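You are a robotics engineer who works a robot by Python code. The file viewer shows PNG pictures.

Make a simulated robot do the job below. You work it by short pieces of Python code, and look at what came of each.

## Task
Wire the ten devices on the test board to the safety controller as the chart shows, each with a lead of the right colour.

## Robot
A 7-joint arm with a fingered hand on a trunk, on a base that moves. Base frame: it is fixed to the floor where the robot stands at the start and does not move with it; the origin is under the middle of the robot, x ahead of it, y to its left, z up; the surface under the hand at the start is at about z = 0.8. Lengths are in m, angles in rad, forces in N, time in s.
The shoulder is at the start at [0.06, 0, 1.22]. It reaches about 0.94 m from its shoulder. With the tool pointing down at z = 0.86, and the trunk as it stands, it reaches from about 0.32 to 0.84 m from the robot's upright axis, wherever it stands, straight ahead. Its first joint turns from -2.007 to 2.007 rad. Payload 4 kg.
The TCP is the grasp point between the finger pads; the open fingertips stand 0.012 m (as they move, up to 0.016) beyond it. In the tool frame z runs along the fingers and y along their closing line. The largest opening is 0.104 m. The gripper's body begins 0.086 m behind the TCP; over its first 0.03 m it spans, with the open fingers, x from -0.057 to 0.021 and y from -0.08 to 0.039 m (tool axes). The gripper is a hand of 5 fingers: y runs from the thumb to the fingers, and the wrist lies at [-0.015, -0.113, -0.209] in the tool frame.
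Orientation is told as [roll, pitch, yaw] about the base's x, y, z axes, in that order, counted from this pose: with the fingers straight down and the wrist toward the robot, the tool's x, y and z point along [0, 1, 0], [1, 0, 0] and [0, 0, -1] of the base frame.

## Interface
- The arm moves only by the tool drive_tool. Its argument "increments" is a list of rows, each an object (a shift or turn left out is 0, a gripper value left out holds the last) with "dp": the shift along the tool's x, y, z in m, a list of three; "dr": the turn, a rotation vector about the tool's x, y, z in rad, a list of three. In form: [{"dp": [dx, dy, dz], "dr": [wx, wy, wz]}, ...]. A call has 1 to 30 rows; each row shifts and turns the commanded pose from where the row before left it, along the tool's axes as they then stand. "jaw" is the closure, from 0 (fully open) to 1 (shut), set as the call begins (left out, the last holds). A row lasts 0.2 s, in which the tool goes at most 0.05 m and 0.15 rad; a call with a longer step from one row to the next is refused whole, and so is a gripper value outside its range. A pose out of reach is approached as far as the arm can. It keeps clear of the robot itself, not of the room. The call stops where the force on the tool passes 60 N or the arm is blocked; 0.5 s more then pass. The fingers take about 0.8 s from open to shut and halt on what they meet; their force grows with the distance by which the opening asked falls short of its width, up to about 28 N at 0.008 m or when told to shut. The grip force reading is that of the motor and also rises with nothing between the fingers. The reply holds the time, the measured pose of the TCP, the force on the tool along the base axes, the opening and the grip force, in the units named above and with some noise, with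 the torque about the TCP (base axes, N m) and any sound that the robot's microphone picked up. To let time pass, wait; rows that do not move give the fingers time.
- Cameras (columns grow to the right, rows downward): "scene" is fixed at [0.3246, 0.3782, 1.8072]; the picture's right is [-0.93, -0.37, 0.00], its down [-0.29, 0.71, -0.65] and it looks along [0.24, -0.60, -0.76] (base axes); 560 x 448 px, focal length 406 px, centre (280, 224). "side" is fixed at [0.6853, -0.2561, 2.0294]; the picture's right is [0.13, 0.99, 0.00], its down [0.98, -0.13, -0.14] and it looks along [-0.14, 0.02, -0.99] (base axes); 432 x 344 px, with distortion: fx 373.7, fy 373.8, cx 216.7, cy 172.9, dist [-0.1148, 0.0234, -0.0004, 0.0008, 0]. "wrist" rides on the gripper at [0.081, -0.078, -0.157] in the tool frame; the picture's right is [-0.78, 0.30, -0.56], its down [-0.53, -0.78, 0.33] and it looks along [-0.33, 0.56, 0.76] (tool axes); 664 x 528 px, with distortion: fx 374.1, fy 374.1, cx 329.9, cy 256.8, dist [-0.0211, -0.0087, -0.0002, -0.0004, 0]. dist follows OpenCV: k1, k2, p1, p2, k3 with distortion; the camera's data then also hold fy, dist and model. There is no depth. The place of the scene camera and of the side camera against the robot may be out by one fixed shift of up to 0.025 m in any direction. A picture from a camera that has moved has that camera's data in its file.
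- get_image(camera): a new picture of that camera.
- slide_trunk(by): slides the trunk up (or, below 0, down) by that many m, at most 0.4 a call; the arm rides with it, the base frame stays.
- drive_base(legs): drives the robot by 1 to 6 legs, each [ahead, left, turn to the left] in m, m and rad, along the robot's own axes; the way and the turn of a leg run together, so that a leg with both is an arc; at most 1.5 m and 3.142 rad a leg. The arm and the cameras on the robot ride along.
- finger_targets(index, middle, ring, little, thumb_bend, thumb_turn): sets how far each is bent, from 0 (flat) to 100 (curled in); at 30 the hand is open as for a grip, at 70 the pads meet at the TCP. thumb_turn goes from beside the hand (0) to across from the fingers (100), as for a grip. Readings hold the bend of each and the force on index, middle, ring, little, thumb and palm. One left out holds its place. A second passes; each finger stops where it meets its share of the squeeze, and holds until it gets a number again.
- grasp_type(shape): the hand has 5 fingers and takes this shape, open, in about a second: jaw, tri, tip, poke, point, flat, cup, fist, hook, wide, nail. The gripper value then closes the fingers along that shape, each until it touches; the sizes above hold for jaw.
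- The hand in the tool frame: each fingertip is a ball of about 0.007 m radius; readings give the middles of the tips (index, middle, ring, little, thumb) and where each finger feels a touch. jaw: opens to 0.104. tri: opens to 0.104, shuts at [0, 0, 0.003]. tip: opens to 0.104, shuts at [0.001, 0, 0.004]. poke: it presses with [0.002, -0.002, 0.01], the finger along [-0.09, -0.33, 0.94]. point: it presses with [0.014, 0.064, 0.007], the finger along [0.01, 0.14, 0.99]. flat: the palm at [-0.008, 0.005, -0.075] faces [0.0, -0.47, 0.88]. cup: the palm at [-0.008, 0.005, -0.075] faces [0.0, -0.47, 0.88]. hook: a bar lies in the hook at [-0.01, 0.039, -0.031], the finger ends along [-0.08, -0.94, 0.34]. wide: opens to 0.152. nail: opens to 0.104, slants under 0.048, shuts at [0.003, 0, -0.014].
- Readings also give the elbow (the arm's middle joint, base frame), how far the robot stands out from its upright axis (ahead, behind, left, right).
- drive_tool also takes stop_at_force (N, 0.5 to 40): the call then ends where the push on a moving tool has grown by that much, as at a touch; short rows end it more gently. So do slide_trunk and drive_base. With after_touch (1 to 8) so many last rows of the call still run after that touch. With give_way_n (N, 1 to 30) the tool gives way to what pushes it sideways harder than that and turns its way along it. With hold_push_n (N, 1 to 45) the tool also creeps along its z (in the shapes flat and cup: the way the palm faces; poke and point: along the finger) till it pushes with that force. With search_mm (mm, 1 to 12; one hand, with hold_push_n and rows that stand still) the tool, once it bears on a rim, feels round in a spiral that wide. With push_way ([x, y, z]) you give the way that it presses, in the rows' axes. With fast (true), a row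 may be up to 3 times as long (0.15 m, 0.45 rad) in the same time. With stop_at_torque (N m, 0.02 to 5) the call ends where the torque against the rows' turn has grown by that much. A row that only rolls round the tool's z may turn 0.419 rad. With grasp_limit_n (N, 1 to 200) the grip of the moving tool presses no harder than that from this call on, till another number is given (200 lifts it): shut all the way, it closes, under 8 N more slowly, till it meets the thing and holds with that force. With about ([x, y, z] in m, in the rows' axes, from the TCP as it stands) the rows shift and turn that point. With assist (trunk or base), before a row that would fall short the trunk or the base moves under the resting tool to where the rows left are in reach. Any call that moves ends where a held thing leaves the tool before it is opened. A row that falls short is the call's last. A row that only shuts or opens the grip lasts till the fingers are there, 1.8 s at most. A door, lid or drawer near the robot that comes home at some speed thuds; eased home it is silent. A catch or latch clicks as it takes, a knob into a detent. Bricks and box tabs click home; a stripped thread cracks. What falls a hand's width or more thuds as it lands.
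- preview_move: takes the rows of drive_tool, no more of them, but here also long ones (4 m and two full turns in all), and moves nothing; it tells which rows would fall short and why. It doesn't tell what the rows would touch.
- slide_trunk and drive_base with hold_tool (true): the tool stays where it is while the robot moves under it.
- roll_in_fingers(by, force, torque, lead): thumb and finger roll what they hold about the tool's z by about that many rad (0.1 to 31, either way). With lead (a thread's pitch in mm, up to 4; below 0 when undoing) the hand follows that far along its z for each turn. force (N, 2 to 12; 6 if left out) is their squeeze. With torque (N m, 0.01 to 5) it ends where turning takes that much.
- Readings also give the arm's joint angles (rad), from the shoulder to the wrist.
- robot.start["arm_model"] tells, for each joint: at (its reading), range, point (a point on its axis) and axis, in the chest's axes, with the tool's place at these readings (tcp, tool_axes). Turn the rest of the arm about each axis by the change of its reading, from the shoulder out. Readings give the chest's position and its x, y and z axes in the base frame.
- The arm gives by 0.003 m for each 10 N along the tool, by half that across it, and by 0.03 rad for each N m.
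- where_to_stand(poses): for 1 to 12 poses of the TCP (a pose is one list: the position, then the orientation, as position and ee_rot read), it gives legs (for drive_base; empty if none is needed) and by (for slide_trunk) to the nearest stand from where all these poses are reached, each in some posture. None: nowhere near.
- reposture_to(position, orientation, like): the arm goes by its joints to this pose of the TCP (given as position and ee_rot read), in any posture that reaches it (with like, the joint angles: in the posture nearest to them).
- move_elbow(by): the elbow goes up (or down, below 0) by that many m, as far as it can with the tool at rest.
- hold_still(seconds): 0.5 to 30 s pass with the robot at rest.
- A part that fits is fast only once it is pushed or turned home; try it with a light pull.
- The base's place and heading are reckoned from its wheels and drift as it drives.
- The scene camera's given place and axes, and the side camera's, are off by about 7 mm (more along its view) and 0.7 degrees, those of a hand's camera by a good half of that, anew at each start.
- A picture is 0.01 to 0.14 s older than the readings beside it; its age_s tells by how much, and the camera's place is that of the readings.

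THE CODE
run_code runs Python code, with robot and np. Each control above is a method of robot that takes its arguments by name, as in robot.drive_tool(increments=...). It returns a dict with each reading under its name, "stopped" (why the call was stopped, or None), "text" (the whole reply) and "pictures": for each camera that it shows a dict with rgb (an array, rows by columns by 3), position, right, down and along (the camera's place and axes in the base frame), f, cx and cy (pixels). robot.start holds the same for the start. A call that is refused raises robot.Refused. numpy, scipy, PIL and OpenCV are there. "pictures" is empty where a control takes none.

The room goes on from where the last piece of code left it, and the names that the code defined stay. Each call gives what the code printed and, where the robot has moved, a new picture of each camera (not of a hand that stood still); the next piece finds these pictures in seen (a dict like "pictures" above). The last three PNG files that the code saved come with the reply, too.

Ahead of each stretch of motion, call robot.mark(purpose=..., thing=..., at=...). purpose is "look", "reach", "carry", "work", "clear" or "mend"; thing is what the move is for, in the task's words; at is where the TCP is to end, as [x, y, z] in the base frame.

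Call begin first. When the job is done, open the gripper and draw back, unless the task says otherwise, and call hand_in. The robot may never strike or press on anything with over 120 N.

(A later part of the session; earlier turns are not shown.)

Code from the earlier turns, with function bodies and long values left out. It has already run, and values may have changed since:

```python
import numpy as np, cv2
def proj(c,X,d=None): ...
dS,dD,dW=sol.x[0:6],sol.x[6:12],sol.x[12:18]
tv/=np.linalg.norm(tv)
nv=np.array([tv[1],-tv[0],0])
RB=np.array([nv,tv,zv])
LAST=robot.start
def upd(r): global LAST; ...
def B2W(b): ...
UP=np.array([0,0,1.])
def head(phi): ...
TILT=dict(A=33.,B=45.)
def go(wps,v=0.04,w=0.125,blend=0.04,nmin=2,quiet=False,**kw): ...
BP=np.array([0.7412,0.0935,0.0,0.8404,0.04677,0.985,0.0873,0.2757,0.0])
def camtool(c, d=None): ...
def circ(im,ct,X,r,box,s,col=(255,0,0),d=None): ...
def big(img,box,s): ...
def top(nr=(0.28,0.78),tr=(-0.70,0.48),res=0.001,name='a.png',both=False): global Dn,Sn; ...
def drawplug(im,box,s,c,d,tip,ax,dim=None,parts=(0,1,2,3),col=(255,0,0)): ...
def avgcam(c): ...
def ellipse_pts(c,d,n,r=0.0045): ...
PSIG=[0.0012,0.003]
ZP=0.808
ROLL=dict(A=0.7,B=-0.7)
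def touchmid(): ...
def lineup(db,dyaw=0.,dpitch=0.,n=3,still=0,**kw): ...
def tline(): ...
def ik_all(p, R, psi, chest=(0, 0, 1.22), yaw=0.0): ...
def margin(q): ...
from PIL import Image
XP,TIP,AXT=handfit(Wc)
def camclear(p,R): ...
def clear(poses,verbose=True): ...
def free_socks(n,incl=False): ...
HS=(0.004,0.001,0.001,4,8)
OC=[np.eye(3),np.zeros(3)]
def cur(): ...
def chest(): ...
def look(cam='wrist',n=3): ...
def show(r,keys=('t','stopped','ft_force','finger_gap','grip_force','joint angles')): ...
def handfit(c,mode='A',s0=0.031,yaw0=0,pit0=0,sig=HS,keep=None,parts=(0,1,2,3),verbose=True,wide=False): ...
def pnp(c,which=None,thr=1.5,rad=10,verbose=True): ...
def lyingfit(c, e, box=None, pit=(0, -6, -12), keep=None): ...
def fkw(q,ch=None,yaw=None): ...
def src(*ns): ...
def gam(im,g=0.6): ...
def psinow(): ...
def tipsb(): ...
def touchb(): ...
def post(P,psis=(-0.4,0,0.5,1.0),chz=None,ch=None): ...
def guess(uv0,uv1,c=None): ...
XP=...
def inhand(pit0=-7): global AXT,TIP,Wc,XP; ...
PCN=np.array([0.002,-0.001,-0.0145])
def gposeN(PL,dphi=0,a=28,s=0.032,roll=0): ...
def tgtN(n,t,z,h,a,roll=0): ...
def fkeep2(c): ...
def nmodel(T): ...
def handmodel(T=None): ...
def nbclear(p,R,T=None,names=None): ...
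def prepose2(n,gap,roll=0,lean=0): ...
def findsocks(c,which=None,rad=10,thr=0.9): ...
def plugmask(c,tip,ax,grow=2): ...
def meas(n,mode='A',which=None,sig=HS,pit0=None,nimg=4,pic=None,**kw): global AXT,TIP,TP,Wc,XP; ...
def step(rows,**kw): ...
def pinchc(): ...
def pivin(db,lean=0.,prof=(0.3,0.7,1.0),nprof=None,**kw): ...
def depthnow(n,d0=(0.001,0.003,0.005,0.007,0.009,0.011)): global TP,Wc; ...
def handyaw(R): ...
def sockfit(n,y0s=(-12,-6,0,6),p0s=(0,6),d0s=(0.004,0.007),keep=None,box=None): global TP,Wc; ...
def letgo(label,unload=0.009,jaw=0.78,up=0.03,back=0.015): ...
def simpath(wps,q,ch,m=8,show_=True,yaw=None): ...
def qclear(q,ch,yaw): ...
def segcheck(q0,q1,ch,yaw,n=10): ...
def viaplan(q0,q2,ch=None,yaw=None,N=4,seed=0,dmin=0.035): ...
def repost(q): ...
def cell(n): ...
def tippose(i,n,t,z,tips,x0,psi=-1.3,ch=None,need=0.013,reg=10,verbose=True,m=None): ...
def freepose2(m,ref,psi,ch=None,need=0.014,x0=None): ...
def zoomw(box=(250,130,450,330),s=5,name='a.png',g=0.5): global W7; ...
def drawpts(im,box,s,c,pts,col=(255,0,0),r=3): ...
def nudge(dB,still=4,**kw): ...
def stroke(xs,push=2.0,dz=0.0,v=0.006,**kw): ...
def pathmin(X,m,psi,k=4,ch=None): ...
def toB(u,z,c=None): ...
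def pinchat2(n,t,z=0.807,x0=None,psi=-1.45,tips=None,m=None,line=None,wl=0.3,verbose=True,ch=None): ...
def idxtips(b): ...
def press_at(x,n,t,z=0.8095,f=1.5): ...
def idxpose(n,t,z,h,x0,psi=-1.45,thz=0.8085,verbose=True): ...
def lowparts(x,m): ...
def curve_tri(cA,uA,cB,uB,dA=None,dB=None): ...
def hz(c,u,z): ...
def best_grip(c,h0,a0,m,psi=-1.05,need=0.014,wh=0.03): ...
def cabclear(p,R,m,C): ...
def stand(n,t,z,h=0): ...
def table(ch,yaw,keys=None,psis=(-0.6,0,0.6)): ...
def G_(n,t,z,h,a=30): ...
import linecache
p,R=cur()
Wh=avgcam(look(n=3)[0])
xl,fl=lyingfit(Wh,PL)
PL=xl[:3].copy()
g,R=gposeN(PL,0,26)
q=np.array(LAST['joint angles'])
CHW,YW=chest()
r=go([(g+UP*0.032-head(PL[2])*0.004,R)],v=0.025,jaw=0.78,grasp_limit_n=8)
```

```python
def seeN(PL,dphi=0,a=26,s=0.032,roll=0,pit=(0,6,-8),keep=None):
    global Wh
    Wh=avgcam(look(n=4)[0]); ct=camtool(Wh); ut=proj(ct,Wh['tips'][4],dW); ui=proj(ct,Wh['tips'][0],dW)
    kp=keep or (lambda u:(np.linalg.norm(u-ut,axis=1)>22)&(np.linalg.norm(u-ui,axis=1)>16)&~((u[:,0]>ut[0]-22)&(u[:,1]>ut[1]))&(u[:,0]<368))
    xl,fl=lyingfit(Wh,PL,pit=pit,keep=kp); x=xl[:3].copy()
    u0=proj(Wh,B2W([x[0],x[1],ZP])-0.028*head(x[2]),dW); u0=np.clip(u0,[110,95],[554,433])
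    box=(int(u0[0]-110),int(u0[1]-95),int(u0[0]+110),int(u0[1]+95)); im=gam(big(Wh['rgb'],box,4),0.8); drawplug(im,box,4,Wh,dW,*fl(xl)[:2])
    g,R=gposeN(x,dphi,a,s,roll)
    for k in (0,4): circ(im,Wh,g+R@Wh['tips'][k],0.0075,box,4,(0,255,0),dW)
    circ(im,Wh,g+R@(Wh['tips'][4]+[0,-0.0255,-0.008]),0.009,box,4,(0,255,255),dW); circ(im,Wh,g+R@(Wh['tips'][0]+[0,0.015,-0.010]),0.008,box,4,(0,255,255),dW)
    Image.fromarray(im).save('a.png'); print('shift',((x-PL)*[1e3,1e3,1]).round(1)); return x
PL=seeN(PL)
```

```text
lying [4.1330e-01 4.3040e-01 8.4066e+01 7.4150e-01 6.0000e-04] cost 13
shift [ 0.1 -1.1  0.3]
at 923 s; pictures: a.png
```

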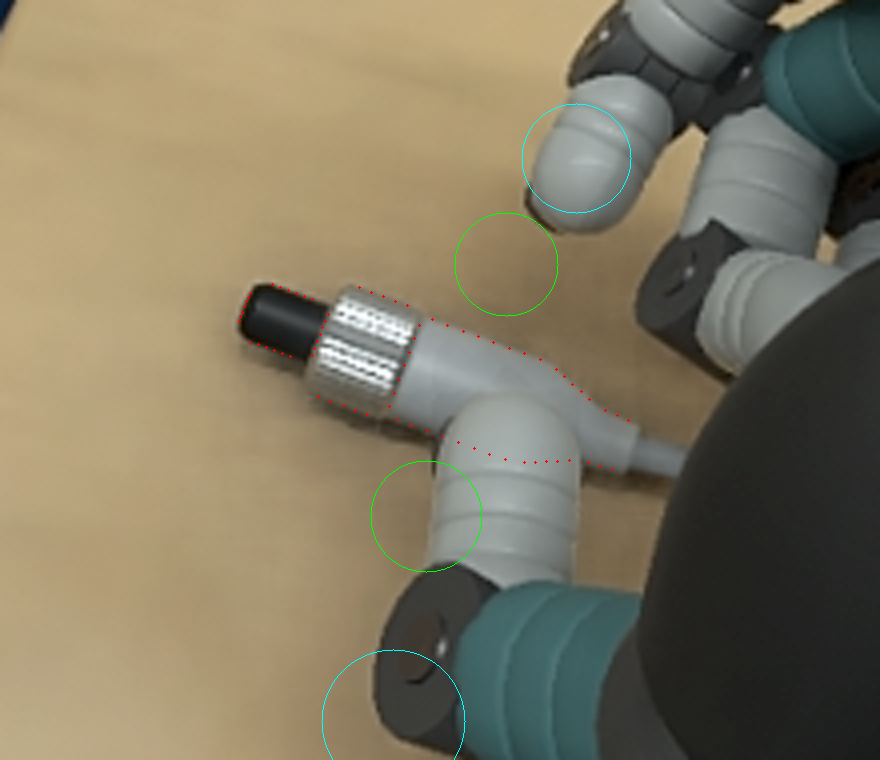

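```python
def downN(PL,dphi=0,a=26,s=0.032,roll=0,zt=0.8062,**kw):
    g,R=gposeN(PL,dphi,a,s,roll); off=cur()[0]-Wh['ap']; T=np.array(LAST['fingertips'])
    dz=zt-((g+T[[0,4]]@R.T)[:,2].mean()); g=g+UP*dz+off
    r=go([(g+UP*0.012,R),(g+UP*0.004,R),(g,R)],v=0.008,blend=0.004,**kw)
    print('F',r['ft_force'],'M',r['moment'],r['finger forces'],'touch',touchb(),'tips',tipsb()[[0,4]].tolist()); return r
r=downN(PL)
Wn=avgcam(look(n=2)[0]); Image.fromarray(gam(big(Wn['rgb'],(240,240,440,440),4),0.8)).save('a.png')
```

```text
rows 7 err mm [-0.5  1.   2. ] deg 0.12
TCP(board) [0.4111 0.403  0.7945] {'t': 924.9, 'stopped': None, 'ft_force': [-1.2, 0.3, 3.6], 'finger_gap': 0.0233, 'grip_force': 0.0, 'joint angles': [-1.119, 1.567, -0.075, 1.613, 0.613, -0.754, 0.803]}
F [-1.2, 0.3, 3.6] M [0.01, 0.09, -0.02] [0.6, 0.4, 0.0, 0.0, 2.7, 0.0] touch [[0.4332, 0.3945, 0.8006], [0.4073, 0.3817, 0.8106], None, None, [0.3904, 0.3995, 0.801]] tips [[0.4294, 0.3972, 0.8078], [0.3916, 0.4007, 0.8096]]
at 925 s; pictures: scene, wrist, side, a.png
```

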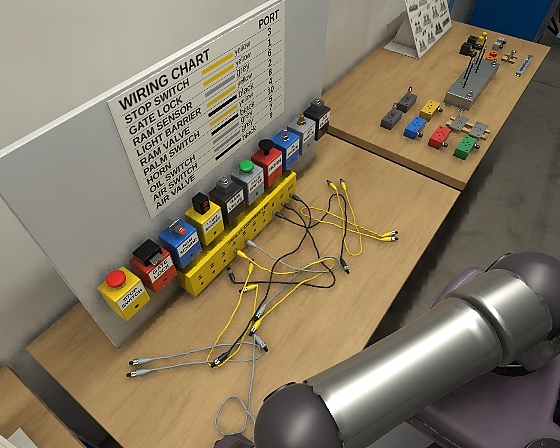

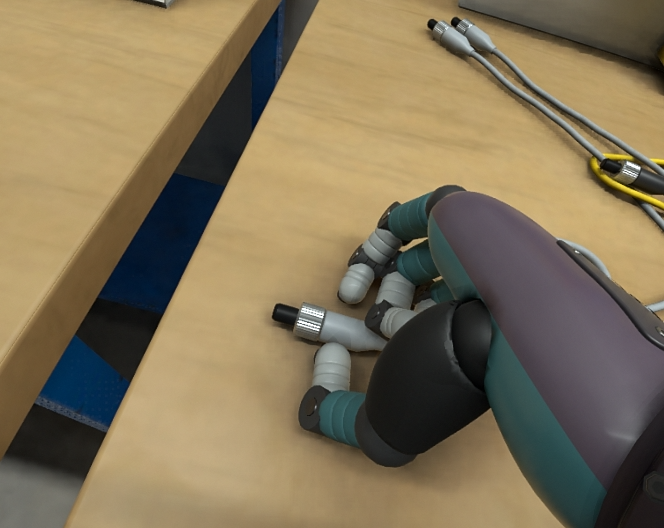

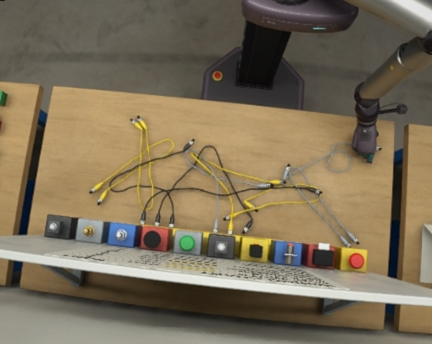

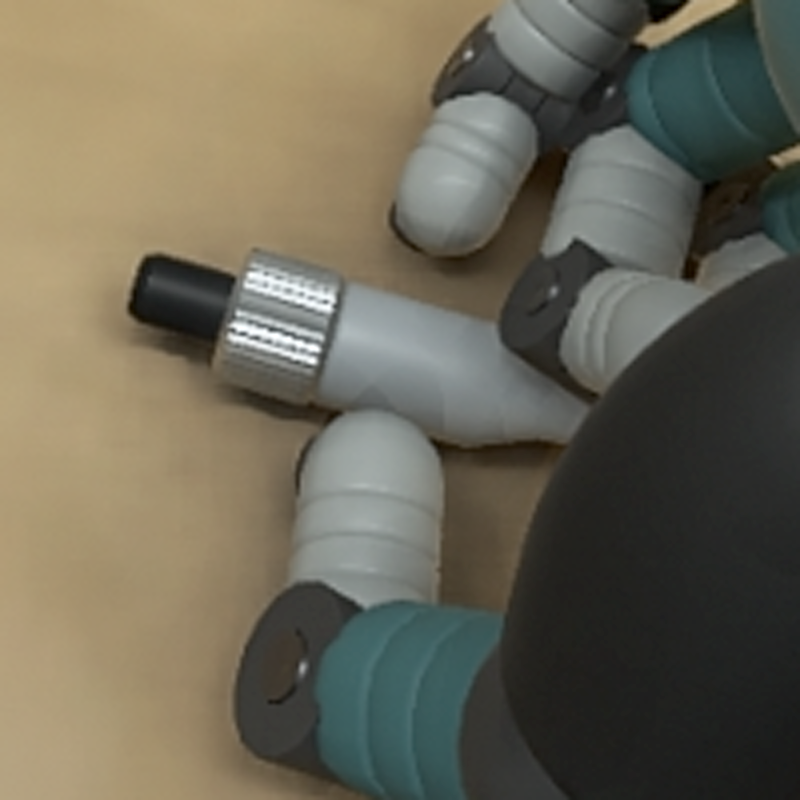

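```python
def closeN(lim=8,lim2=12):
    R=cur()[1]
    r=upd(robot.drive_tool(increments=[dict(dp=[0,0,0])]*3,jaw=1.0,grasp_limit_n=lim)); print('shut',r['grip_force'],r['finger_gap'],r['finger forces'],r['ft_force'],tipsb()[[0,4],2])
    r=upd(robot.drive_tool(increments=[dict(dp=list(R.T@(UP*d))) for d in (0.003,0.004,0.005)],jaw=1.0,grasp_limit_n=lim2)); print('lift',r['stopped'],r['grip_force'],r['finger_gap'],r['finger forces'],tipsb()[[0,4],2]); tline()
    return r
r=closeN(); inhand(pit0=5)
```

```text
shut 8.0 0.0111 [5.0, 0.0, 0.0, 0.0, 5.2, 0.0] [-1.2, -0.4, 2.4] [0.8083 0.8096]
lift None 5.6 0.0087 [7.4, 0.1, 0.1, 0.0, 7.5, 0.0] [0.8165 0.818 ]
   idx [ -4.5 -11.4  12.7] thb [-5.2 13.7 14.1] touch [-4.4 -6.2 12.9] [-5.7  8.  14.4]
hand: s,L,U,yaw,pitch [30.   2.7 15.6  1.5  5.4] spread [0.  0.  0.1 0.  0.2] 6 prior LU [ 0.9 13.9] yaw 1.3 delta 0.6 cost 21
   delta by picture -0.0 tips apart 25.2 grip 5.6
at 927 s; pictures: scene, wrist, side, a.png
```

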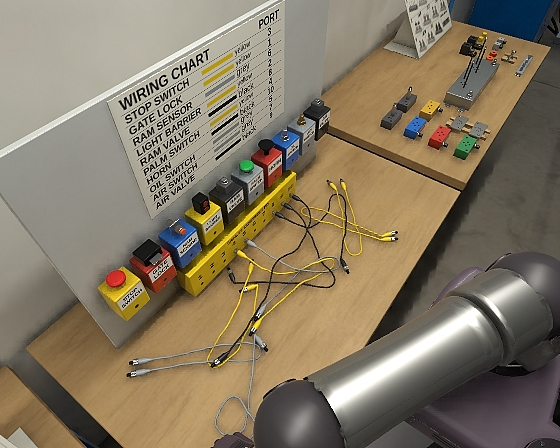

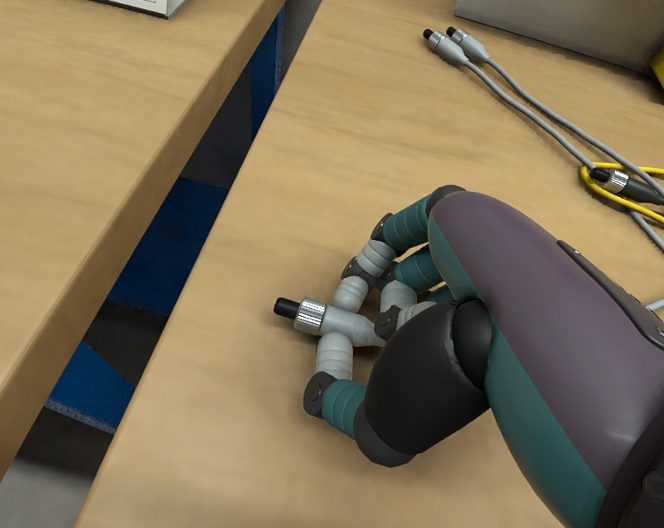

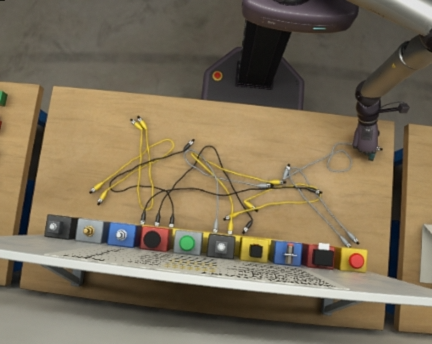

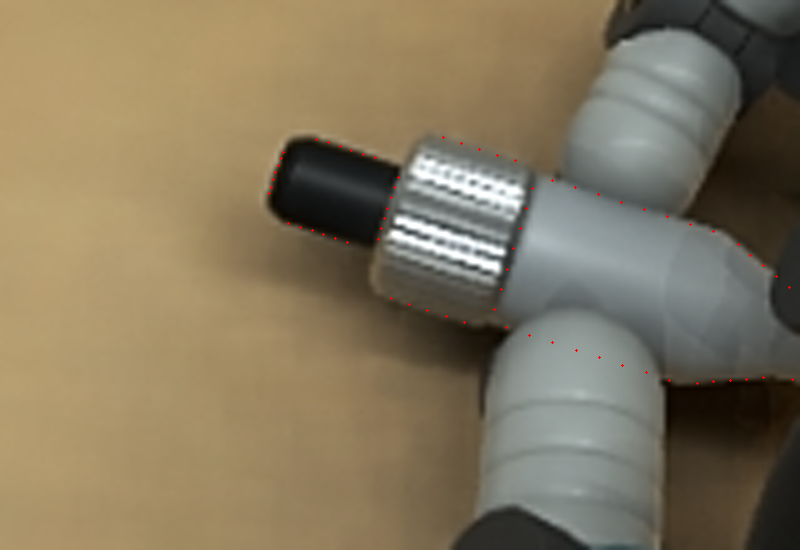

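```python
import re
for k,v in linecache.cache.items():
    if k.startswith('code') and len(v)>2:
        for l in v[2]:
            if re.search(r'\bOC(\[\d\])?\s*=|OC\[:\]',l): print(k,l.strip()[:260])
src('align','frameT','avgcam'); print(TILT,ROLL,PSIG)
pp,Rp=prepose2('d9',0.006,0,0); print(handyaw(Rp),np.degrees(np.arcsin(Rp[2,0])),camclear(pp,Rp))
q=np.array(LAST['joint angles']); CHW,YW=chest()
wA=[tgtN(0.42,0.38,0.87,80,27),tgtN(0.47,0.15,0.96,50,28),tgtN(0.48,-0.20,0.97,15,28),tgtN(0.50,-0.47,0.95,0,28)]
simpath(wA+[(pp,Rp)],q,CHW)
```

```text
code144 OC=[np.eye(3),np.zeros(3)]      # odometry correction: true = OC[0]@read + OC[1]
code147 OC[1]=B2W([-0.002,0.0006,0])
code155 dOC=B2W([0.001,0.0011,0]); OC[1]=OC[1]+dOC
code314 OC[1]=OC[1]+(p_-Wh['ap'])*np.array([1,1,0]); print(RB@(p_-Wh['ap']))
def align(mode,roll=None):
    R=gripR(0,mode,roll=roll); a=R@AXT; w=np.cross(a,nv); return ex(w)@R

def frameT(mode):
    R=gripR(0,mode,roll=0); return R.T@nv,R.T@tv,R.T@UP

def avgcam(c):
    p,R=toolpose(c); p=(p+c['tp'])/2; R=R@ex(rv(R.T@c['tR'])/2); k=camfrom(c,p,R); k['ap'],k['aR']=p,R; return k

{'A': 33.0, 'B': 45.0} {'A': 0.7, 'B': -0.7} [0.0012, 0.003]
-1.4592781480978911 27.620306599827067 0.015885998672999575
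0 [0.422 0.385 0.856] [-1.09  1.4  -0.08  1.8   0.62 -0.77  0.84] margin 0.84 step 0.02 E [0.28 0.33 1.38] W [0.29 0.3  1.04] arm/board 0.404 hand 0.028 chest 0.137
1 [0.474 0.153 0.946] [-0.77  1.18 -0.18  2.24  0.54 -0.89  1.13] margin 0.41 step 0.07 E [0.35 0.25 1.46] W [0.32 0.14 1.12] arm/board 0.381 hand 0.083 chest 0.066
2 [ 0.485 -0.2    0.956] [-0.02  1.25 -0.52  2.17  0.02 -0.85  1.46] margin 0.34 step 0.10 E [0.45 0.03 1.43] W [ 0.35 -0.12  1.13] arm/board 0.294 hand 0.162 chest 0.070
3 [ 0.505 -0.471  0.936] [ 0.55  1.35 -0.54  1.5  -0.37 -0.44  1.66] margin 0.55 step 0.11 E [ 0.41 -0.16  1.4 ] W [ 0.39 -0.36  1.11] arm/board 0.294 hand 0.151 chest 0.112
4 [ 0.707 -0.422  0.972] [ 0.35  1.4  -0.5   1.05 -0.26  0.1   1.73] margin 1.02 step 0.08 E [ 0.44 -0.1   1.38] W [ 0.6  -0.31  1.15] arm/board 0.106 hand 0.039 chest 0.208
at 927 s; pictures: none, as the robot has not moved
```

```python
for n in ('d9','d10','d8','d7','d6','d5'):
    print(n); post(prepose2(n,0.0,0,0),psis=(-0.5,0,0.5,0.9))
print('p7')
for roll in (0,-10,-20):
  for lean in (0,6,9):
    pp7,Rp7=prepose2('p7',0.0,roll,lean); print(roll,lean,np.degrees(RB@Rp7@AXT)[1:].round(1),'cam %.3f'%camclear(pp7+0.0105*nv,Rp7),nbclear(pp7,Rp7),nbclear(pp7+0.0105*nv,Rp7),round(clear([(pp7,Rp7)],False),4))
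print(psinow())
```

```text
d9
   -0.5 E [ 0.44 -0.1   1.38] [([0.35, 1.4, -0.49, 1.02, -0.28, 0.12, 1.75], 0.99), ([0.35, 1.4, -0.49, 1.02, 2.86, -0.12, -1.39], 0.0)]
   0.0 E [ 0.4  -0.17  1.4 ] [([0.59, 1.35, -0.0, 1.02, -1.44, 0.32, 2.49], 0.52), ([0.59, 1.35, -0.0, 1.02, 1.7, -0.32, -0.66], 0.99)]
   0.5 E [ 0.35 -0.23  1.38] [([0.83, 1.4, 0.49, 1.02, -1.84, 0.56, 2.44], 0.56), ([0.83, 1.4, 0.49, 1.02, 1.3, -0.56, -0.7], 0.99)]
   0.9 E [ 0.31 -0.27  1.34] [([0.99, 1.53, 0.85, 1.02, -2.09, 0.74, 2.32], 0.68), ([0.99, 1.53, 0.85, 1.02, 1.05, -0.74, -0.82], 0.97)]
d10
   -0.5 E [ 0.42 -0.16  1.34] [([0.55, 1.54, -0.48, 0.68, 0.14, 0.26, 1.25], 0.64), ([0.55, 1.54, -0.48, 0.68, -3.01, -0.26, -1.89], -0.14)]
   0.0 E [ 0.39 -0.21  1.35] [([0.71, 1.5, 0.0, 0.68, -0.86, 0.32, 1.8], 0.64), ([0.71, 1.5, 0.0, 0.68, 2.28, -0.32, -1.35], 0.58)]
   0.5 E [ 0.35 -0.25  1.34] [([0.87, 1.54, 0.48, 0.68, -1.48, 0.47, 1.96], 0.64), ([0.87, 1.54, 0.48, 0.68, 1.66, -0.47, -1.18], 0.64)]
   0.9 E [ 0.32 -0.27  1.31] [([0.97, 1.62, 0.86, 0.68, -1.84, 0.6, 1.94], 0.64), ([0.97, 1.62, 0.86, 0.68, 1.3, -0.6, -1.2], 0.64)]
d8
   -0.5 E [ 0.45 -0.04  1.41] [([0.17, 1.33, -0.49, 1.24, -1.09, 0.12, 2.66], 0.34), ([0.17, 1.33, -0.49, 1.24, 2.06, -0.12, -0.48], 0.81)]
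   0.0 E [ 0.42 -0.13  1.43] [([0.46, 1.26, 0.0, 1.24, -1.69, 0.41, 2.86], 0.14), ([0.46, 1.26, 0.0, 1.24, 1.45, -0.41, -0.28], 1.21)]
   0.5 E [ 0.37 -0.21  1.41] [([0.75, 1.33, 0.49, 1.24, -1.98, 0.69, 2.71], 0.29), ([0.75, 1.33, 0.49, 1.24, 1.17, -0.69, -0.43], 1.2)]
   0.9 E [ 0.33 -0.26  1.36] [([0.94, 1.47, 0.85, 1.24, -2.19, 0.89, 2.55], 0.45), ([0.94, 1.47, 0.85, 1.24, 0.95, -0.89, -0.59], 1.02)]
d7
   -0.5 E [0.45 0.03 1.42] [([-0.01, 1.28, -0.49, 1.39, -1.27, 0.19, 2.96], 0.04), ([-0.01, 1.28, -0.49, 1.39, 1.87, -0.19, -0.18], 0.99)]
   0.0 E [ 0.43 -0.08  1.45] [([0.31, 1.2, 0.0, 1.39, -1.72, 0.5, 3.03], -0.03), ([0.31, 1.2, 0.0, 1.39, 1.42, -0.5, -0.11], 1.27)]
   0.5 E [ 0.39 -0.18  1.42] [([0.64, 1.28, 0.49, 1.39, -1.99, 0.81, 2.89], 0.12), ([0.64, 1.28, 0.49, 1.39, 1.15, -0.81, -0.26], 1.2)]
   0.9 E [ 0.35 -0.24  1.37] [([0.84, 1.44, 0.85, 1.39, -2.2, 1.03, 2.72], 0.28), ([0.84, 1.44, 0.85, 1.39, 0.94, -1.03, -0.42], 0.98)]
d6
   -0.5 E [0.45 0.09 1.43] [([-0.2, 1.26, -0.5, 1.46, -1.14, 0.26, 2.97], 0.03), ([-0.2, 1.26, -0.5, 1.46, 2.0, -0.26, -0.17], 0.86)]
   0.0 E [ 0.44 -0.02  1.46] [([0.14, 1.18, 0.0, 1.46, -1.65, 0.59, 3.11], -0.11), ([0.14, 1.18, 0.0, 1.46, 1.5, -0.59, -0.03], 1.19)]
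   0.5 E [ 0.41 -0.13  1.43] [([0.49, 1.26, 0.5, 1.46, -1.94, 0.92, 3.01], -0.0), ([0.49, 1.26, 0.5, 1.46, 1.2, -0.92, -0.14], 1.09)]
   0.9 E [ 0.38 -0.2   1.37] [([0.7, 1.42, 0.84, 1.46, -2.17, 1.15, 2.86], 0.14), ([0.7, 1.42, 0.84, 1.46, 0.97, -1.15, -0.28], 0.85)]
d5
   -0.5 E [0.43 0.14 1.43] [([-0.38, 1.25, -0.5, 1.48, -0.93, 0.36, 2.9], 0.11), ([-0.38, 1.25, -0.5, 1.48, 2.21, -0.36, -0.25], 0.65)]
   0.0 E [0.44 0.03 1.46] [([-0.03, 1.17, 0.0, 1.48, -1.51, 0.68, 3.13], -0.13), ([-0.03, 1.17, 0.0, 1.48, 1.64, -0.68, -0.01], 1.17)]
   0.5 E [ 0.44 -0.08  1.43] [([0.31, 1.25, 0.5, 1.48, -1.85, 1.01, 3.08], -0.08), ([0.31, 1.25, 0.5, 1.48, 1.29, -1.01, -0.06], 1.0)]
   0.9 E [ 0.42 -0.15  1.38] [([0.53, 1.42, 0.84, 1.48, -2.09, 1.26, 2.97], 0.03), ([0.53, 1.42, 0.84, 1.48, 1.05, -1.26, -0.17], 0.75)]
p7
0 0 [0. 0.] cam -0.001 (0.8, 'index') (-0.3, 'index') 0.0158
0 6 [0. 6.] cam 0.018 (-0.1, 'index') (-2.6, 'index') 0.0328
0 9 [0. 9.] cam 0.027 (-1.5, 'index') (-4.1, 'index') 0.0308
-10 0 [0. 0.] cam -0.001 (5.1, 'index') (4.3, 'index') 0.0158
-10 6 [1.1 5.9] cam 0.018 (2.9, 'index') (1.6, 'index') 0.0328
-10 9 [1.6 8.8] cam 0.027 (1.8, 'index') (0.4, 'index') 0.0337
-20 0 [0. 0.] cam -0.001 (10.5, 'index') (9.8, 'index') 0.0158
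-20 6 [2.1 5.6] cam 0.018 (7.5, 'index') (6.5, 'index') 0.0328
-20 9 [3.1 8.4] cam 0.027 (6.1, 'index') (4.9, 'index') 0.0337
-0.10000000000000009
at 927 s; pictures: none, as the robot has not moved
```

```python
def qfor(P,psi,qref=None):
    s=ik_all(*P,psi,*chest()); s=[q for q,E in s if q[5]<0] or [q for q,E in s]; return s[0]
def jshow(q0,q1,n=8):
    ch,yw=chest()
    for s in np.linspace(0,1,n+1):
        q=q0+(q1-q0)*s; p,R,_=fkw(q,ch,yw); d,dc,_=qclear(q,ch,yw); print('  ',(RB@(p+R@PCN)).round(3),'yaw %.0f lean %.0f roll %.0f'%(handyaw(R),np.degrees(np.arcsin(R[2,0])),np.degrees(np.arcsin(R[2,1]))),'clear %.3f %.3f'%(d,dc))
P0=tgtN(0.415,0.39,0.89,82,27); P1=tgtN(0.50,-0.45,0.97,0,28)
q0=qfor(P0,-0.1); q1=qfor(P1,0.6); print(q0.round(2),q1.round(2)); jshow(q0,q1)
Pm=tgtN(0.50,0.10,1.02,45,28); qm=qfor(Pm,0.9); print(qm.round(2)); jshow(q0,qm,4); simpath([tgtN(0.48,-0.20,0.99,15,28),P1,(pp,Rp)],qm,CHW)
```

```text
[-1.11  1.34 -0.08  1.84  0.61 -0.76  0.82] [ 1.35  1.29  0.57  1.6   0.52 -0.57 -0.23]
   [0.415 0.39  0.89 ] yaw 82 lean 27 roll -0 clear 0.022 0.126
   [0.488 0.326 0.884] yaw 72 lean 25 roll -2 clear 0.016 0.141
   [0.552 0.249 0.883] yaw 61 lean 25 roll -3 clear 0.015 0.172
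   [0.603 0.156 0.887] yaw 51 lean 24 roll -5 clear 0.018 0.209
   [0.638 0.05  0.895] yaw 41 lean 25 roll -5 clear 0.022 0.225
   [ 0.65  -0.07   0.908] yaw 31 lean 25 roll -5 clear 0.014 0.214
   [ 0.635 -0.198  0.925] yaw 21 lean 26 roll -4 clear 0.029 0.188
   [ 0.586 -0.328  0.946] yaw 11 lean 27 roll -2 clear 0.077 0.176
   [ 0.5  -0.45  0.97] yaw 0 lean 28 roll -0 clear 0.102 0.183
[ 0.5   1.27  0.79  2.32  0.53 -1.32  0.01]
   [0.415 0.39  0.89 ] yaw 82 lean 27 roll -0 clear 0.022 0.126
   [0.44  0.301 0.891] yaw 72 lean 24 roll -3 clear 0.022 0.102
   [0.456 0.235 0.915] yaw 63 lean 24 roll -4 clear 0.047 0.087
   [0.477 0.174 0.96 ] yaw 54 lean 25 roll -4 clear 0.092 0.087
   [0.5  0.1  1.02] yaw 45 lean 28 roll -0 clear 0.152 0.096
0 [ 0.485 -0.2    0.976] [ 1.08  1.16  0.5   2.2   0.29 -1.    0.16] margin 0.30 step 0.08 E [ 0.27 -0.26  1.46] W [ 0.35 -0.12  1.15] arm/board 0.347 hand 0.191 chest 0.086
1 [ 0.505 -0.451  0.956] [ 1.19  1.22  0.35  1.6   0.43 -0.49  0.07] margin 0.51 step 0.10 E [ 0.24 -0.28  1.44] W [ 0.39 -0.34  1.13] arm/board 0.304 hand 0.171 chest 0.100
2 [ 0.707 -0.422  0.972] [ 0.69  1.34  0.18  1.05  1.49 -0.4  -0.6 ] margin 0.84 step 0.18 E [ 0.38 -0.2   1.4 ] W [ 0.6  -0.31  1.15] arm/board 0.106 hand 0.039 chest 0.200
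at 927 s; pictures: none, as the robot has not moved
```

```python
robot.mark(purpose='carry',thing='grey lead to the AIR SWITCH',at=[float(x) for x in pp])
r=go([P0],v=0.025)
r=repost(qm); tline()
if not r['stopped'] and touchmid() is not None:
    r=go([tgtN(0.48,-0.20,0.99,15,28),tgtN(0.49,-0.40,0.97,0,28)],v=0.03); tline()
top()
```

```text
rows 5 err mm [ 1.  -1.1  1.2] deg 0.25
TCP(board) [0.4177 0.3936 0.8774] {'t': 928.8, 'stopped': None, 'ft_force': [-0.2, -0.3, -0.1], 'finger_gap': 0.0087, 'grip_force': 5.6, 'joint angles': [-1.114, 1.325, -0.086, 1.847, 0.599, -0.757, 0.833]}
TCP(board) [0.5048 0.1018 1.0026] {'t': 933.3, 'stopped': None, 'ft_force': [-0.2, 0.1, -0.8], 'finger_gap': 0.0086, 'grip_force': 5.4, 'joint angles': [0.461, 1.251, 0.764, 2.32, 0.541, -1.312, 0.051]}
   idx [ -3.7 -10.8  12.6] thb [-4.6 15.1 13.1] touch [-4.3 -5.3 12. ] [-5.3  9.1 13.3]
rows 19 err mm [-1.  -1.3  2.4] deg 0.22
TCP(board) [ 0.494  -0.4023  0.9587] {'t': 938.0, 'stopped': None, 'ft_force': [0.7, 0.0, -0.4], 'finger_gap': 0.0088, 'grip_force': 5.2, 'joint angles': [1.159, 1.166, 0.351, 1.773, 0.396, -0.628, 0.168]}
   idx [ -3.7 -10.8  12.6] thb [-5.3 15.  14.3] touch [-4.5 -6.6 12.6] [-5.4  9.4 13.5]
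at 938 s; pictures: scene, wrist, side, a.png
```

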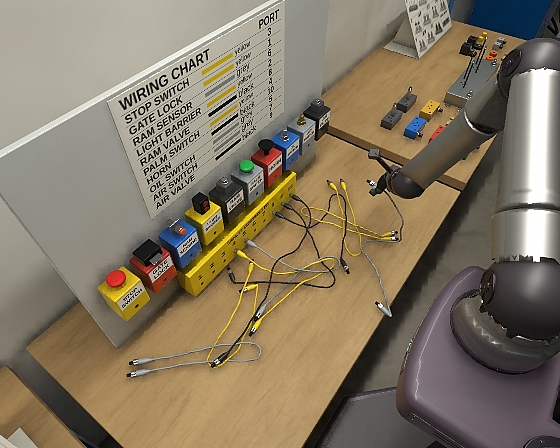

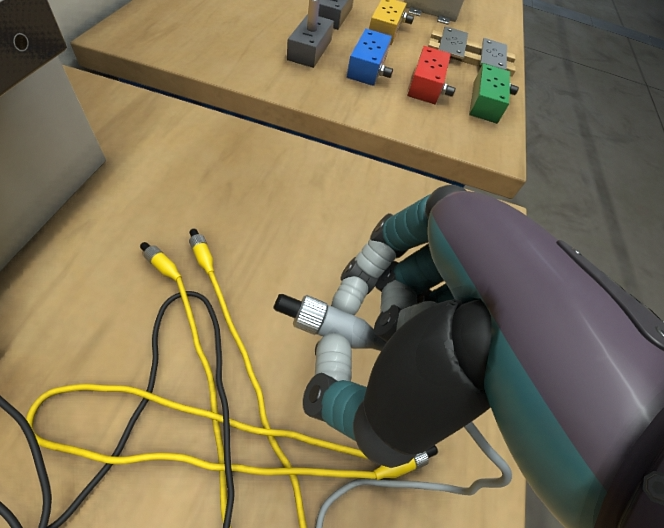

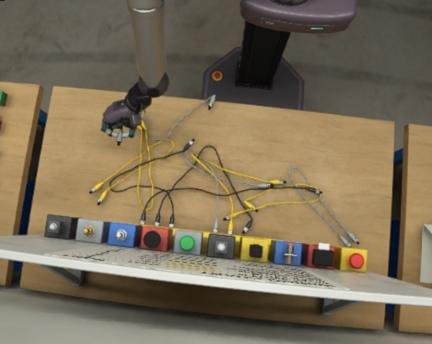

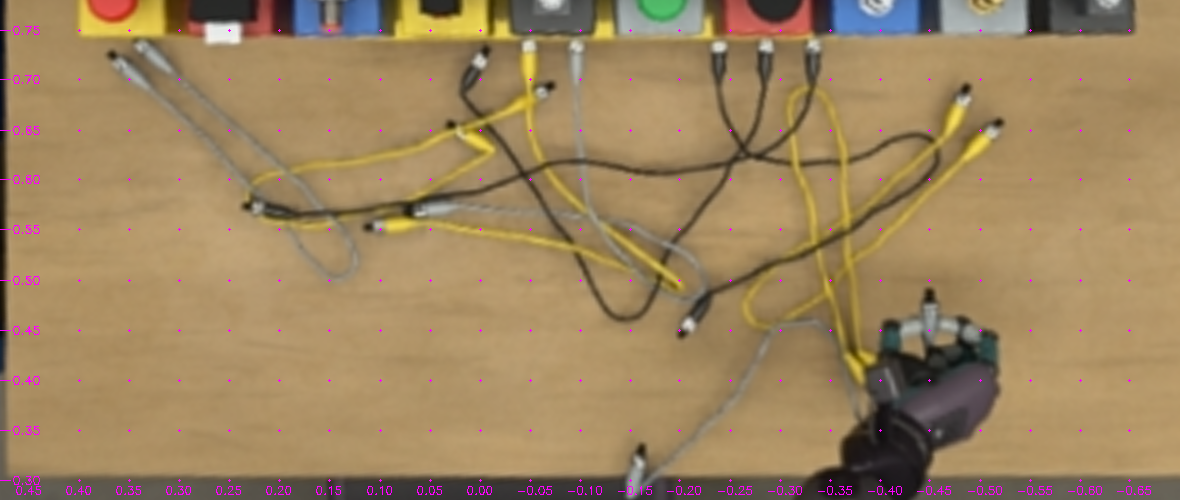

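```python
pp,Rp=prepose2('d9',0.006,0,0)
r=go([(pp-0.12*nv-0.03*tv+UP*0.02,Rp),(pp-0.035*nv-0.015*tv+UP*0.012,Rp)],v=0.025); tline()
Wc=avgcam(look(n=3)[0]); p_,R_,o=pnp(Wc,free_socks('d9',True),rad=16); print(o)
top()
```

```text
rows 10 err mm [-0.5  3.4 -0.3] deg 0.28
TCP(board) [ 0.6717 -0.4335  0.9839] {'t': 940.5, 'stopped': None, 'ft_force': [-0.4, -0.1, -0.6], 'finger_gap': 0.0088, 'grip_force': 5.3, 'joint angles': [0.703, 1.251, 0.091, 1.201, 1.344, -0.332, -0.41]}
   idx [ -3.7 -10.8  12.6] thb [-5.3 15.  14.3] touch [-4.  -5.3 11.5] [-5.7  8.6 14.5]
pnp ['d9', 'd10'] shift mm [  4.9   5.3 -15.5] mrad [   4.2    1.6 -145.3] max res 1.3
{'d9': ((np.float64(189.79877401011453), np.float64(308.5155776123075)), np.float64(3.18), array([ 4.6, -2.6]), np.float64(0.99)), 'd10': ((np.float64(241.05079852738837), np.float64(170.1746959561602)), np.float64(3.02), array([-13.5, -17.2]), np.float64(0.57))}
at 941 s; pictures: scene, wrist, side, a.png
```

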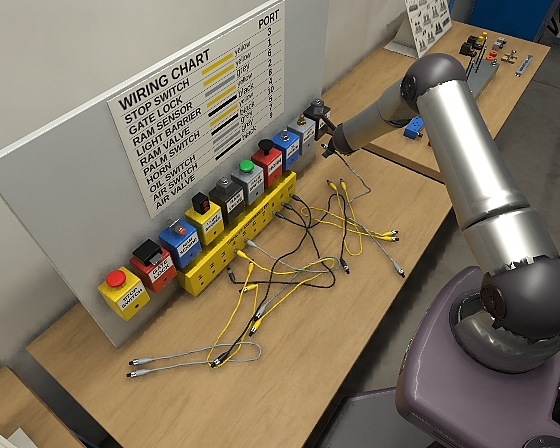

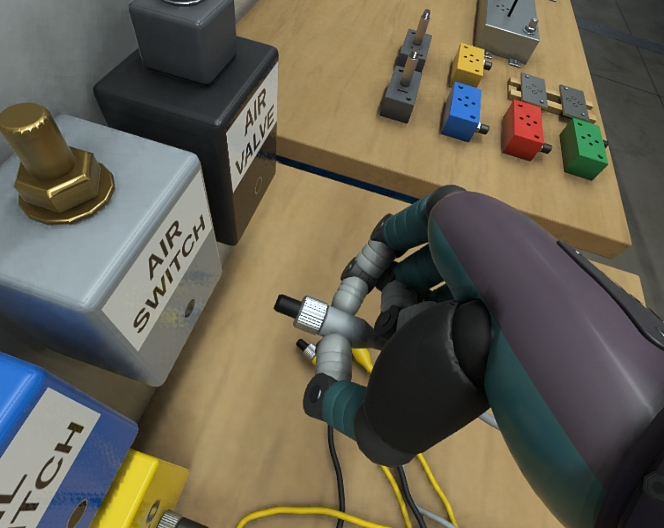

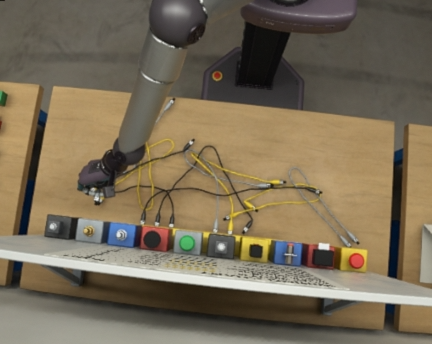

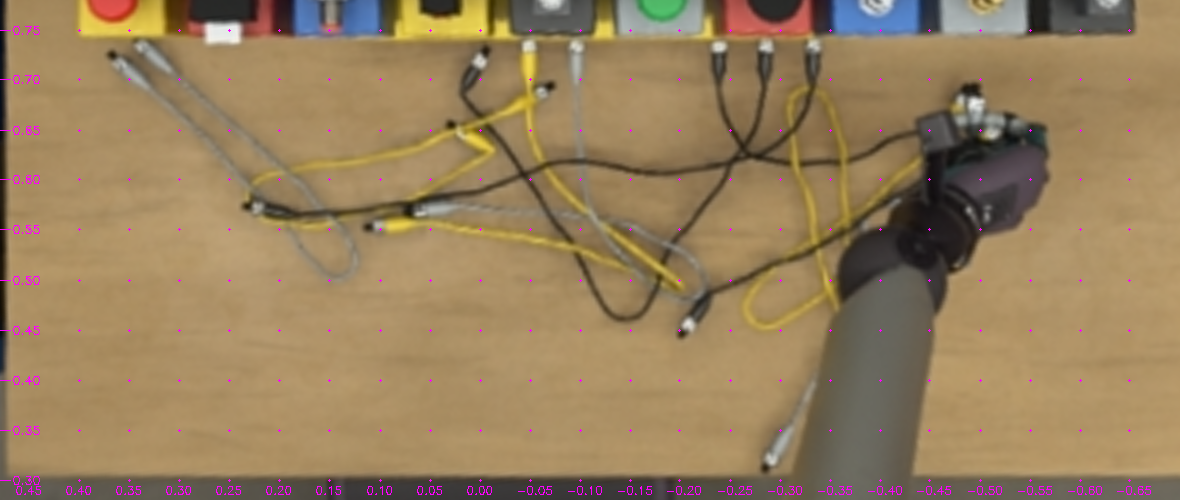

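```python
CHW,YW=chest()
def headscan(n,t,hs,psis=(-1.2,-0.8,-0.4,0,0.4,0.8,1.2),ch=None,a=26):
    for h in hs:
        P=gposeN((n,t,h),0,a); out=[]
        for psi in psis:
            s=ik_all(*P,psi,CHW if ch is None else ch,YW)
            if not s: out.append('out'); continue
            neg=[q for q,E in s if q[5]<0]; pos=[q for q,E in s if q[5]>=0]
            out.append('%5.2f/%5.2f'%(max([margin(q) for q in neg] or [-9]),max([margin(q) for q in pos] or [-9])))
        print('%4d'%h,' '.join(out))
headscan(0.35,-0.29,(100,120,140,160,180,-160,-140))
post(gposeN((0.35,-0.29,160),0,26),psis=(-0.8,-0.4,0,0.4,0.8,1.2))
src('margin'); print([j['range'] for j in robot.start['arm_model']['joints']] if 'joints' in robot.start['arm_model'] else robot.start['arm_model'])
```

```text
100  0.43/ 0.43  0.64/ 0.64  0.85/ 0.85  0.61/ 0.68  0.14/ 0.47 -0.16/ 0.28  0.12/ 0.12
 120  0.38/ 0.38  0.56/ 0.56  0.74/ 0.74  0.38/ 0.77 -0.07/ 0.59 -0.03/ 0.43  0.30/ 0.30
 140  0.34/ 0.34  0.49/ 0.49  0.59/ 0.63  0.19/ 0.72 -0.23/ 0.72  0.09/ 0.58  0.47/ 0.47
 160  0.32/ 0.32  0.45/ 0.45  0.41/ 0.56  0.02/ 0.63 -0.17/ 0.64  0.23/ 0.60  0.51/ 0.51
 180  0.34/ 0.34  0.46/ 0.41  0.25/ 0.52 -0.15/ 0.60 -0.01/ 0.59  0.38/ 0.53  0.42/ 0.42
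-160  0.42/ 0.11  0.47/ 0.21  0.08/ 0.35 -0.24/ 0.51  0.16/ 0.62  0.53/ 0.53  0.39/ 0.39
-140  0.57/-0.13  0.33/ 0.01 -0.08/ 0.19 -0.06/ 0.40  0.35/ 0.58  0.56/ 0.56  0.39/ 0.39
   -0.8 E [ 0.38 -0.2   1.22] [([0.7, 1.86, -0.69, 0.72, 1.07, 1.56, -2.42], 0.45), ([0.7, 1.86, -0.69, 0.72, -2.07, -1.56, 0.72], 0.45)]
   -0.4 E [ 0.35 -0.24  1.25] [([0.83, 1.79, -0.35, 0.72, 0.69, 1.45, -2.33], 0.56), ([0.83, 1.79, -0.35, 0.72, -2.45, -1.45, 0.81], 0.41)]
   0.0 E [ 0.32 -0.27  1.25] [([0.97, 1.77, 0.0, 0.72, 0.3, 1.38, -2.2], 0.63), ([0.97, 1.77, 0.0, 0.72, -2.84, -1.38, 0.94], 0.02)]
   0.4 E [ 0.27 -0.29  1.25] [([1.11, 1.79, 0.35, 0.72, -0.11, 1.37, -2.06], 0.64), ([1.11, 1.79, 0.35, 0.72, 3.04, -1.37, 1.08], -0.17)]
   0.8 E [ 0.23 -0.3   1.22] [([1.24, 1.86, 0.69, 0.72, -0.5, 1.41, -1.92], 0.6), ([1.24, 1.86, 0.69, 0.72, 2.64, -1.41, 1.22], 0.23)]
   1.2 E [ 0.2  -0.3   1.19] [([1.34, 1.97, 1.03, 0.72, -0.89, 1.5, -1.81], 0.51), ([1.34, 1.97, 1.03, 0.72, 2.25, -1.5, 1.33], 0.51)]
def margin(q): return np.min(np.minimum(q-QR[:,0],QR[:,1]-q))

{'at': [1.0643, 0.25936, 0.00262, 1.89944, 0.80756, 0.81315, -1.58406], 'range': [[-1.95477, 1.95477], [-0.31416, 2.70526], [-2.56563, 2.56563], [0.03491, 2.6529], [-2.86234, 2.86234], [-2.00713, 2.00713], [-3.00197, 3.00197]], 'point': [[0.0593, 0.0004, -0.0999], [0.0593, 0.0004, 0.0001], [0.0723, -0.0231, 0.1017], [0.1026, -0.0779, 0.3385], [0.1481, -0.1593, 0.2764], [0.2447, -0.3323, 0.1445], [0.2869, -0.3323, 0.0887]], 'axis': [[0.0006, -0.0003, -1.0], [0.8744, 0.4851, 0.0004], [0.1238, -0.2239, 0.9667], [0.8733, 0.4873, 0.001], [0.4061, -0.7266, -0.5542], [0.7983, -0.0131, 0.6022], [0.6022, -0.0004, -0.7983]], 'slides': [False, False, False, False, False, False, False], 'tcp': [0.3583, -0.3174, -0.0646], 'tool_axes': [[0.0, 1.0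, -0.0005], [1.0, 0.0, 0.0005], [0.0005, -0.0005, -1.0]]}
at 941 s; pictures: none, as the robot has not moved
```

```python
Wc=avgcam(look(n=8)[0])
o=findsocks(Wc,['d8','d9','d10'],rad=6,thr=0.3); print(o)
im=gam(Wc['rgb'],0.7); ims=[]
for k in ('d8','d9','d10'):
    ce,u,nn=ellipse_pts(Wc,dW,k); x0,y0=int(ce[0]-22),int(min(ce[1]-22,528-44)); box=(x0,y0,x0+44,y0+44); b=big(im,box,9)
    for w in u: cv2.circle(b,(int((w[0]-x0)*9),int((w[1]-y0)*9)),1,(255,0,0),-1)
    if k in o:
        for w in ce+(u-ce)*o[k][3]+o[k][2]: cv2.circle(b,(int((w[0]-x0)*9),int((w[1]-y0)*9)),1,(0,255,0),-1)
    ims.append(b)
Image.fromarray(np.hstack(ims)).save('a.png'); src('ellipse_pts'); print(BP)
```

```text
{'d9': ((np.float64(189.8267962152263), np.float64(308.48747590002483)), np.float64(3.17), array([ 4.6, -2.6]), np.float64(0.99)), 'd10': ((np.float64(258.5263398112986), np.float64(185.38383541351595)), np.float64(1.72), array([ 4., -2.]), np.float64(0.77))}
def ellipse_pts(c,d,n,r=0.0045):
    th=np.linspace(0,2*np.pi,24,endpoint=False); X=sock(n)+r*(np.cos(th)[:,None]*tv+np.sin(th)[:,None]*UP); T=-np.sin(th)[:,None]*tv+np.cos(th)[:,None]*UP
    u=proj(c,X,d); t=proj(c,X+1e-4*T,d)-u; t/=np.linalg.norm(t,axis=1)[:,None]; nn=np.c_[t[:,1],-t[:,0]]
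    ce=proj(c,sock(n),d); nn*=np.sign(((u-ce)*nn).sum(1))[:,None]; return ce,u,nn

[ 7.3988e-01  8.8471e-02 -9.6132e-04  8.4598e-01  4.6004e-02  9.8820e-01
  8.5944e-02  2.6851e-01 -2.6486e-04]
at 941 s; pictures: a.png
```

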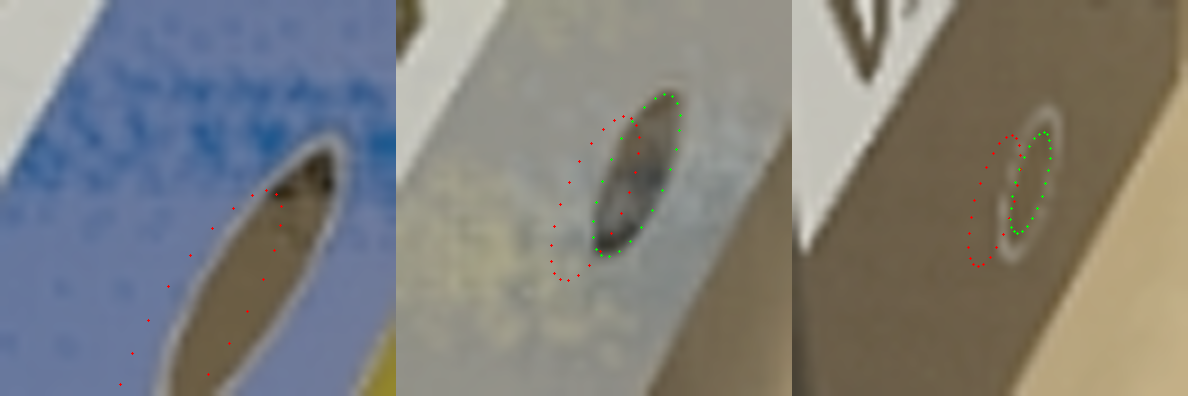

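```python
p_,R_,o=pnp(Wc,['d9','d10'],rad=6,thr=1.0)
OC[1]=OC[1]+(p_-Wc['ap'])*np.array([1,1,0])
XP,TIP,AXT=handfit(Wc,'A',s0=XP[0],yaw0=XP[3],pit0=XP[4],sig=HS,keep=fkeep2(Wc))
pp,Rp=prepose2('d9',0.005,0,0); print(handyaw(Rp))
robot.mark(purpose='carry',thing='grey lead to the AIR SWITCH',at=[float(x) for x in pp])
r=go([(pp-0.012*nv,Rp),(pp,Rp)],v=0.01,blend=0.006); tline()
d_,a_=meas('d9',nimg=6)
```

```text
pnp ['d9', 'd10'] shift mm [ 1.7  1.5 -0.9] mrad [0.2 0.4 1.8] max res 0.3
hand: s,L,U,yaw,pitch [30.1  2.7 14.3  1.2 13.8] spread [0.  0.  0.  0.1 0.1] 3 prior LU [ 1.6 12.5] yaw 3.8 delta -1.2 cost 30
-1.159566139450782
rows 6 err mm [ 0.2 -2.7 -0.4] deg 0.4
TCP(board) [ 0.706  -0.4245  0.9727] {'t': 942.3, 'stopped': None, 'ft_force': [-0.4, 0.2, 0.0], 'finger_gap': 0.0088, 'grip_force': 5.4, 'joint angles': [0.691, 1.349, 0.236, 0.984, 1.733, -0.532, -0.963]}
   idx [ -3.7 -10.8  12.6] thb [-5.3 15.  14.3] touch [-4.3 -6.1 12.6] [-5.4  8.7 14.5]
hand: s,L,U,yaw,pitch [30.2  2.4 14.   1.  12.9] spread [0.  0.2 0.3 0.5 1.2] 5 prior LU [ 1.3 13.7] yaw 3.8 delta 0.3 cost 28
pnp ['d10'] shift mm [-3.9  1.8 -1.8] mrad [ 0.6  0.1 -0.9] max res 0.3
socket - tip [8.1 0.5 2.8] yaw/pitch [-0.2 -0.4] cam clear -0.006 HOLE NOT SEEN
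at 942 s; pictures: scene, wrist, side, a.png
```

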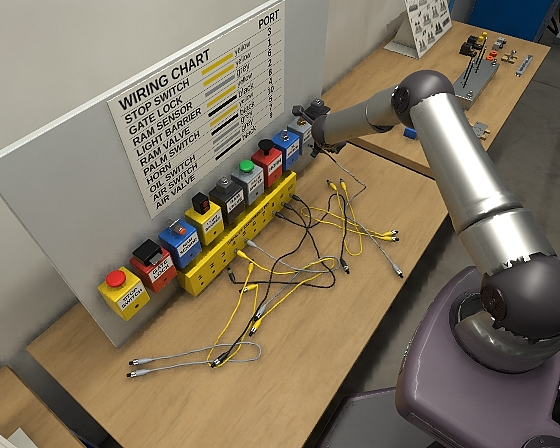

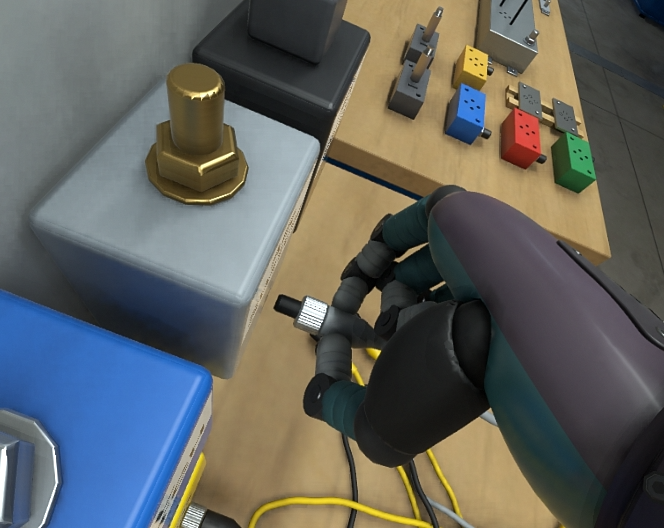

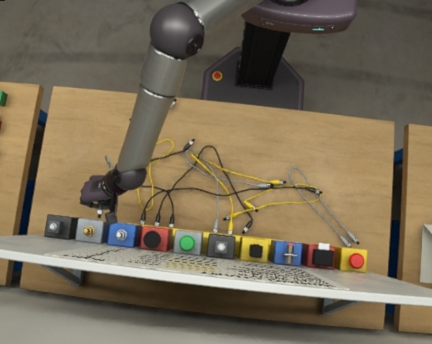

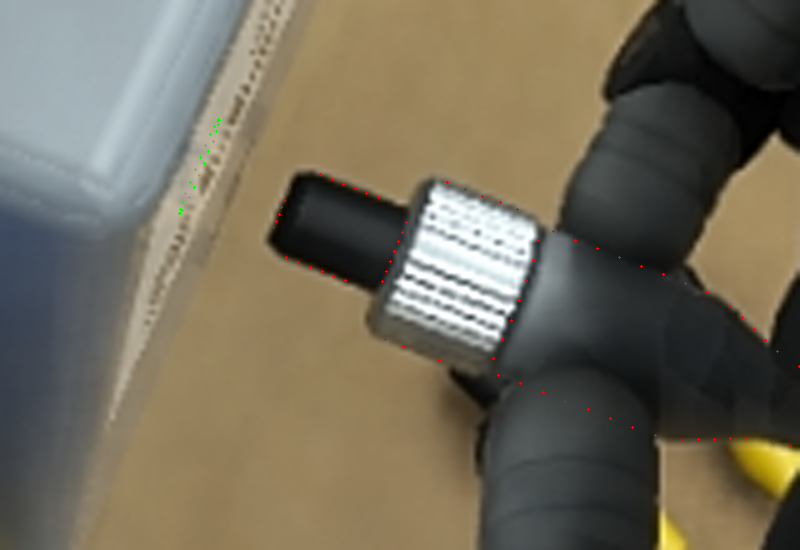

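```python
CAL=[dict(Wc)]
r=lineup([0.0005,0.0015,0.0],dpitch=9,n=3); show(r); tline()
Wc=avgcam(look(n=8)[0]); CAL.append(dict(Wc))
o=findsocks(Wc,['d8','d9','d10'],rad=5,thr=0.3); print(o)
def showsocks(c,ks,o=None,name='b.png'):
    im=gam(c['rgb'],0.7); ims=[]
    for k in ks:
        ce,u,nn=ellipse_pts(c,dW,k); x0,y0=int(np.clip(ce[0]-22,0,620)),int(np.clip(ce[1]-22,0,528-44)); box=(x0,y0,x0+44,y0+44); b=big(im,box,9)
        for w in u: cv2.circle(b,(int((w[0]-x0)*9),int((w[1]-y0)*9)),1,(255,0,0),-1)
        if o and k in o:
            for w in ce+(u-ce)*o[k][3]+o[k][2]: cv2.circle(b,(int((w[0]-x0)*9),int((w[1]-y0)*9)),1,(0,255,0),-1)
        ims.append(b)
    Image.fromarray(np.hstack(ims)).save(name)
showsocks(Wc,['d8','d9','d10'],o)
```

```text
TCP(board) [ 0.71   -0.4204  0.9692] {'t': 943.4, 'stopped': None, 'ft_force': [-0.3, 0.0, -0.8], 'finger_gap': 0.0088, 'grip_force': 5.4, 'joint angles': [0.63, 1.328, 0.063, 1.077, 1.489, -0.342, -0.494]}
   idx [ -3.7 -10.8  12.6] thb [-5.3 15.  14.3] touch [-4.3 -6.9 12.9] [-6.1  8.  14.6]
{'d8': ((np.float64(179.52434179102534), np.float64(512.8777051981092)), np.float64(3.18), array([ 0.5, -0.7]), np.float64(0.89)), 'd9': ((np.float64(270.81285865695617), np.float64(296.93124166770895)), np.float64(2.22), array([ 0.4, -0.8]), np.float64(0.94)), 'd10': ((np.float64(329.0009999722067), np.float64(166.91669162193193)), np.float64(1.06), array([ 5.9, -7.3]), np.float64(1.15))}
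at 943 s; pictures: scene, wrist, side, b.png
```

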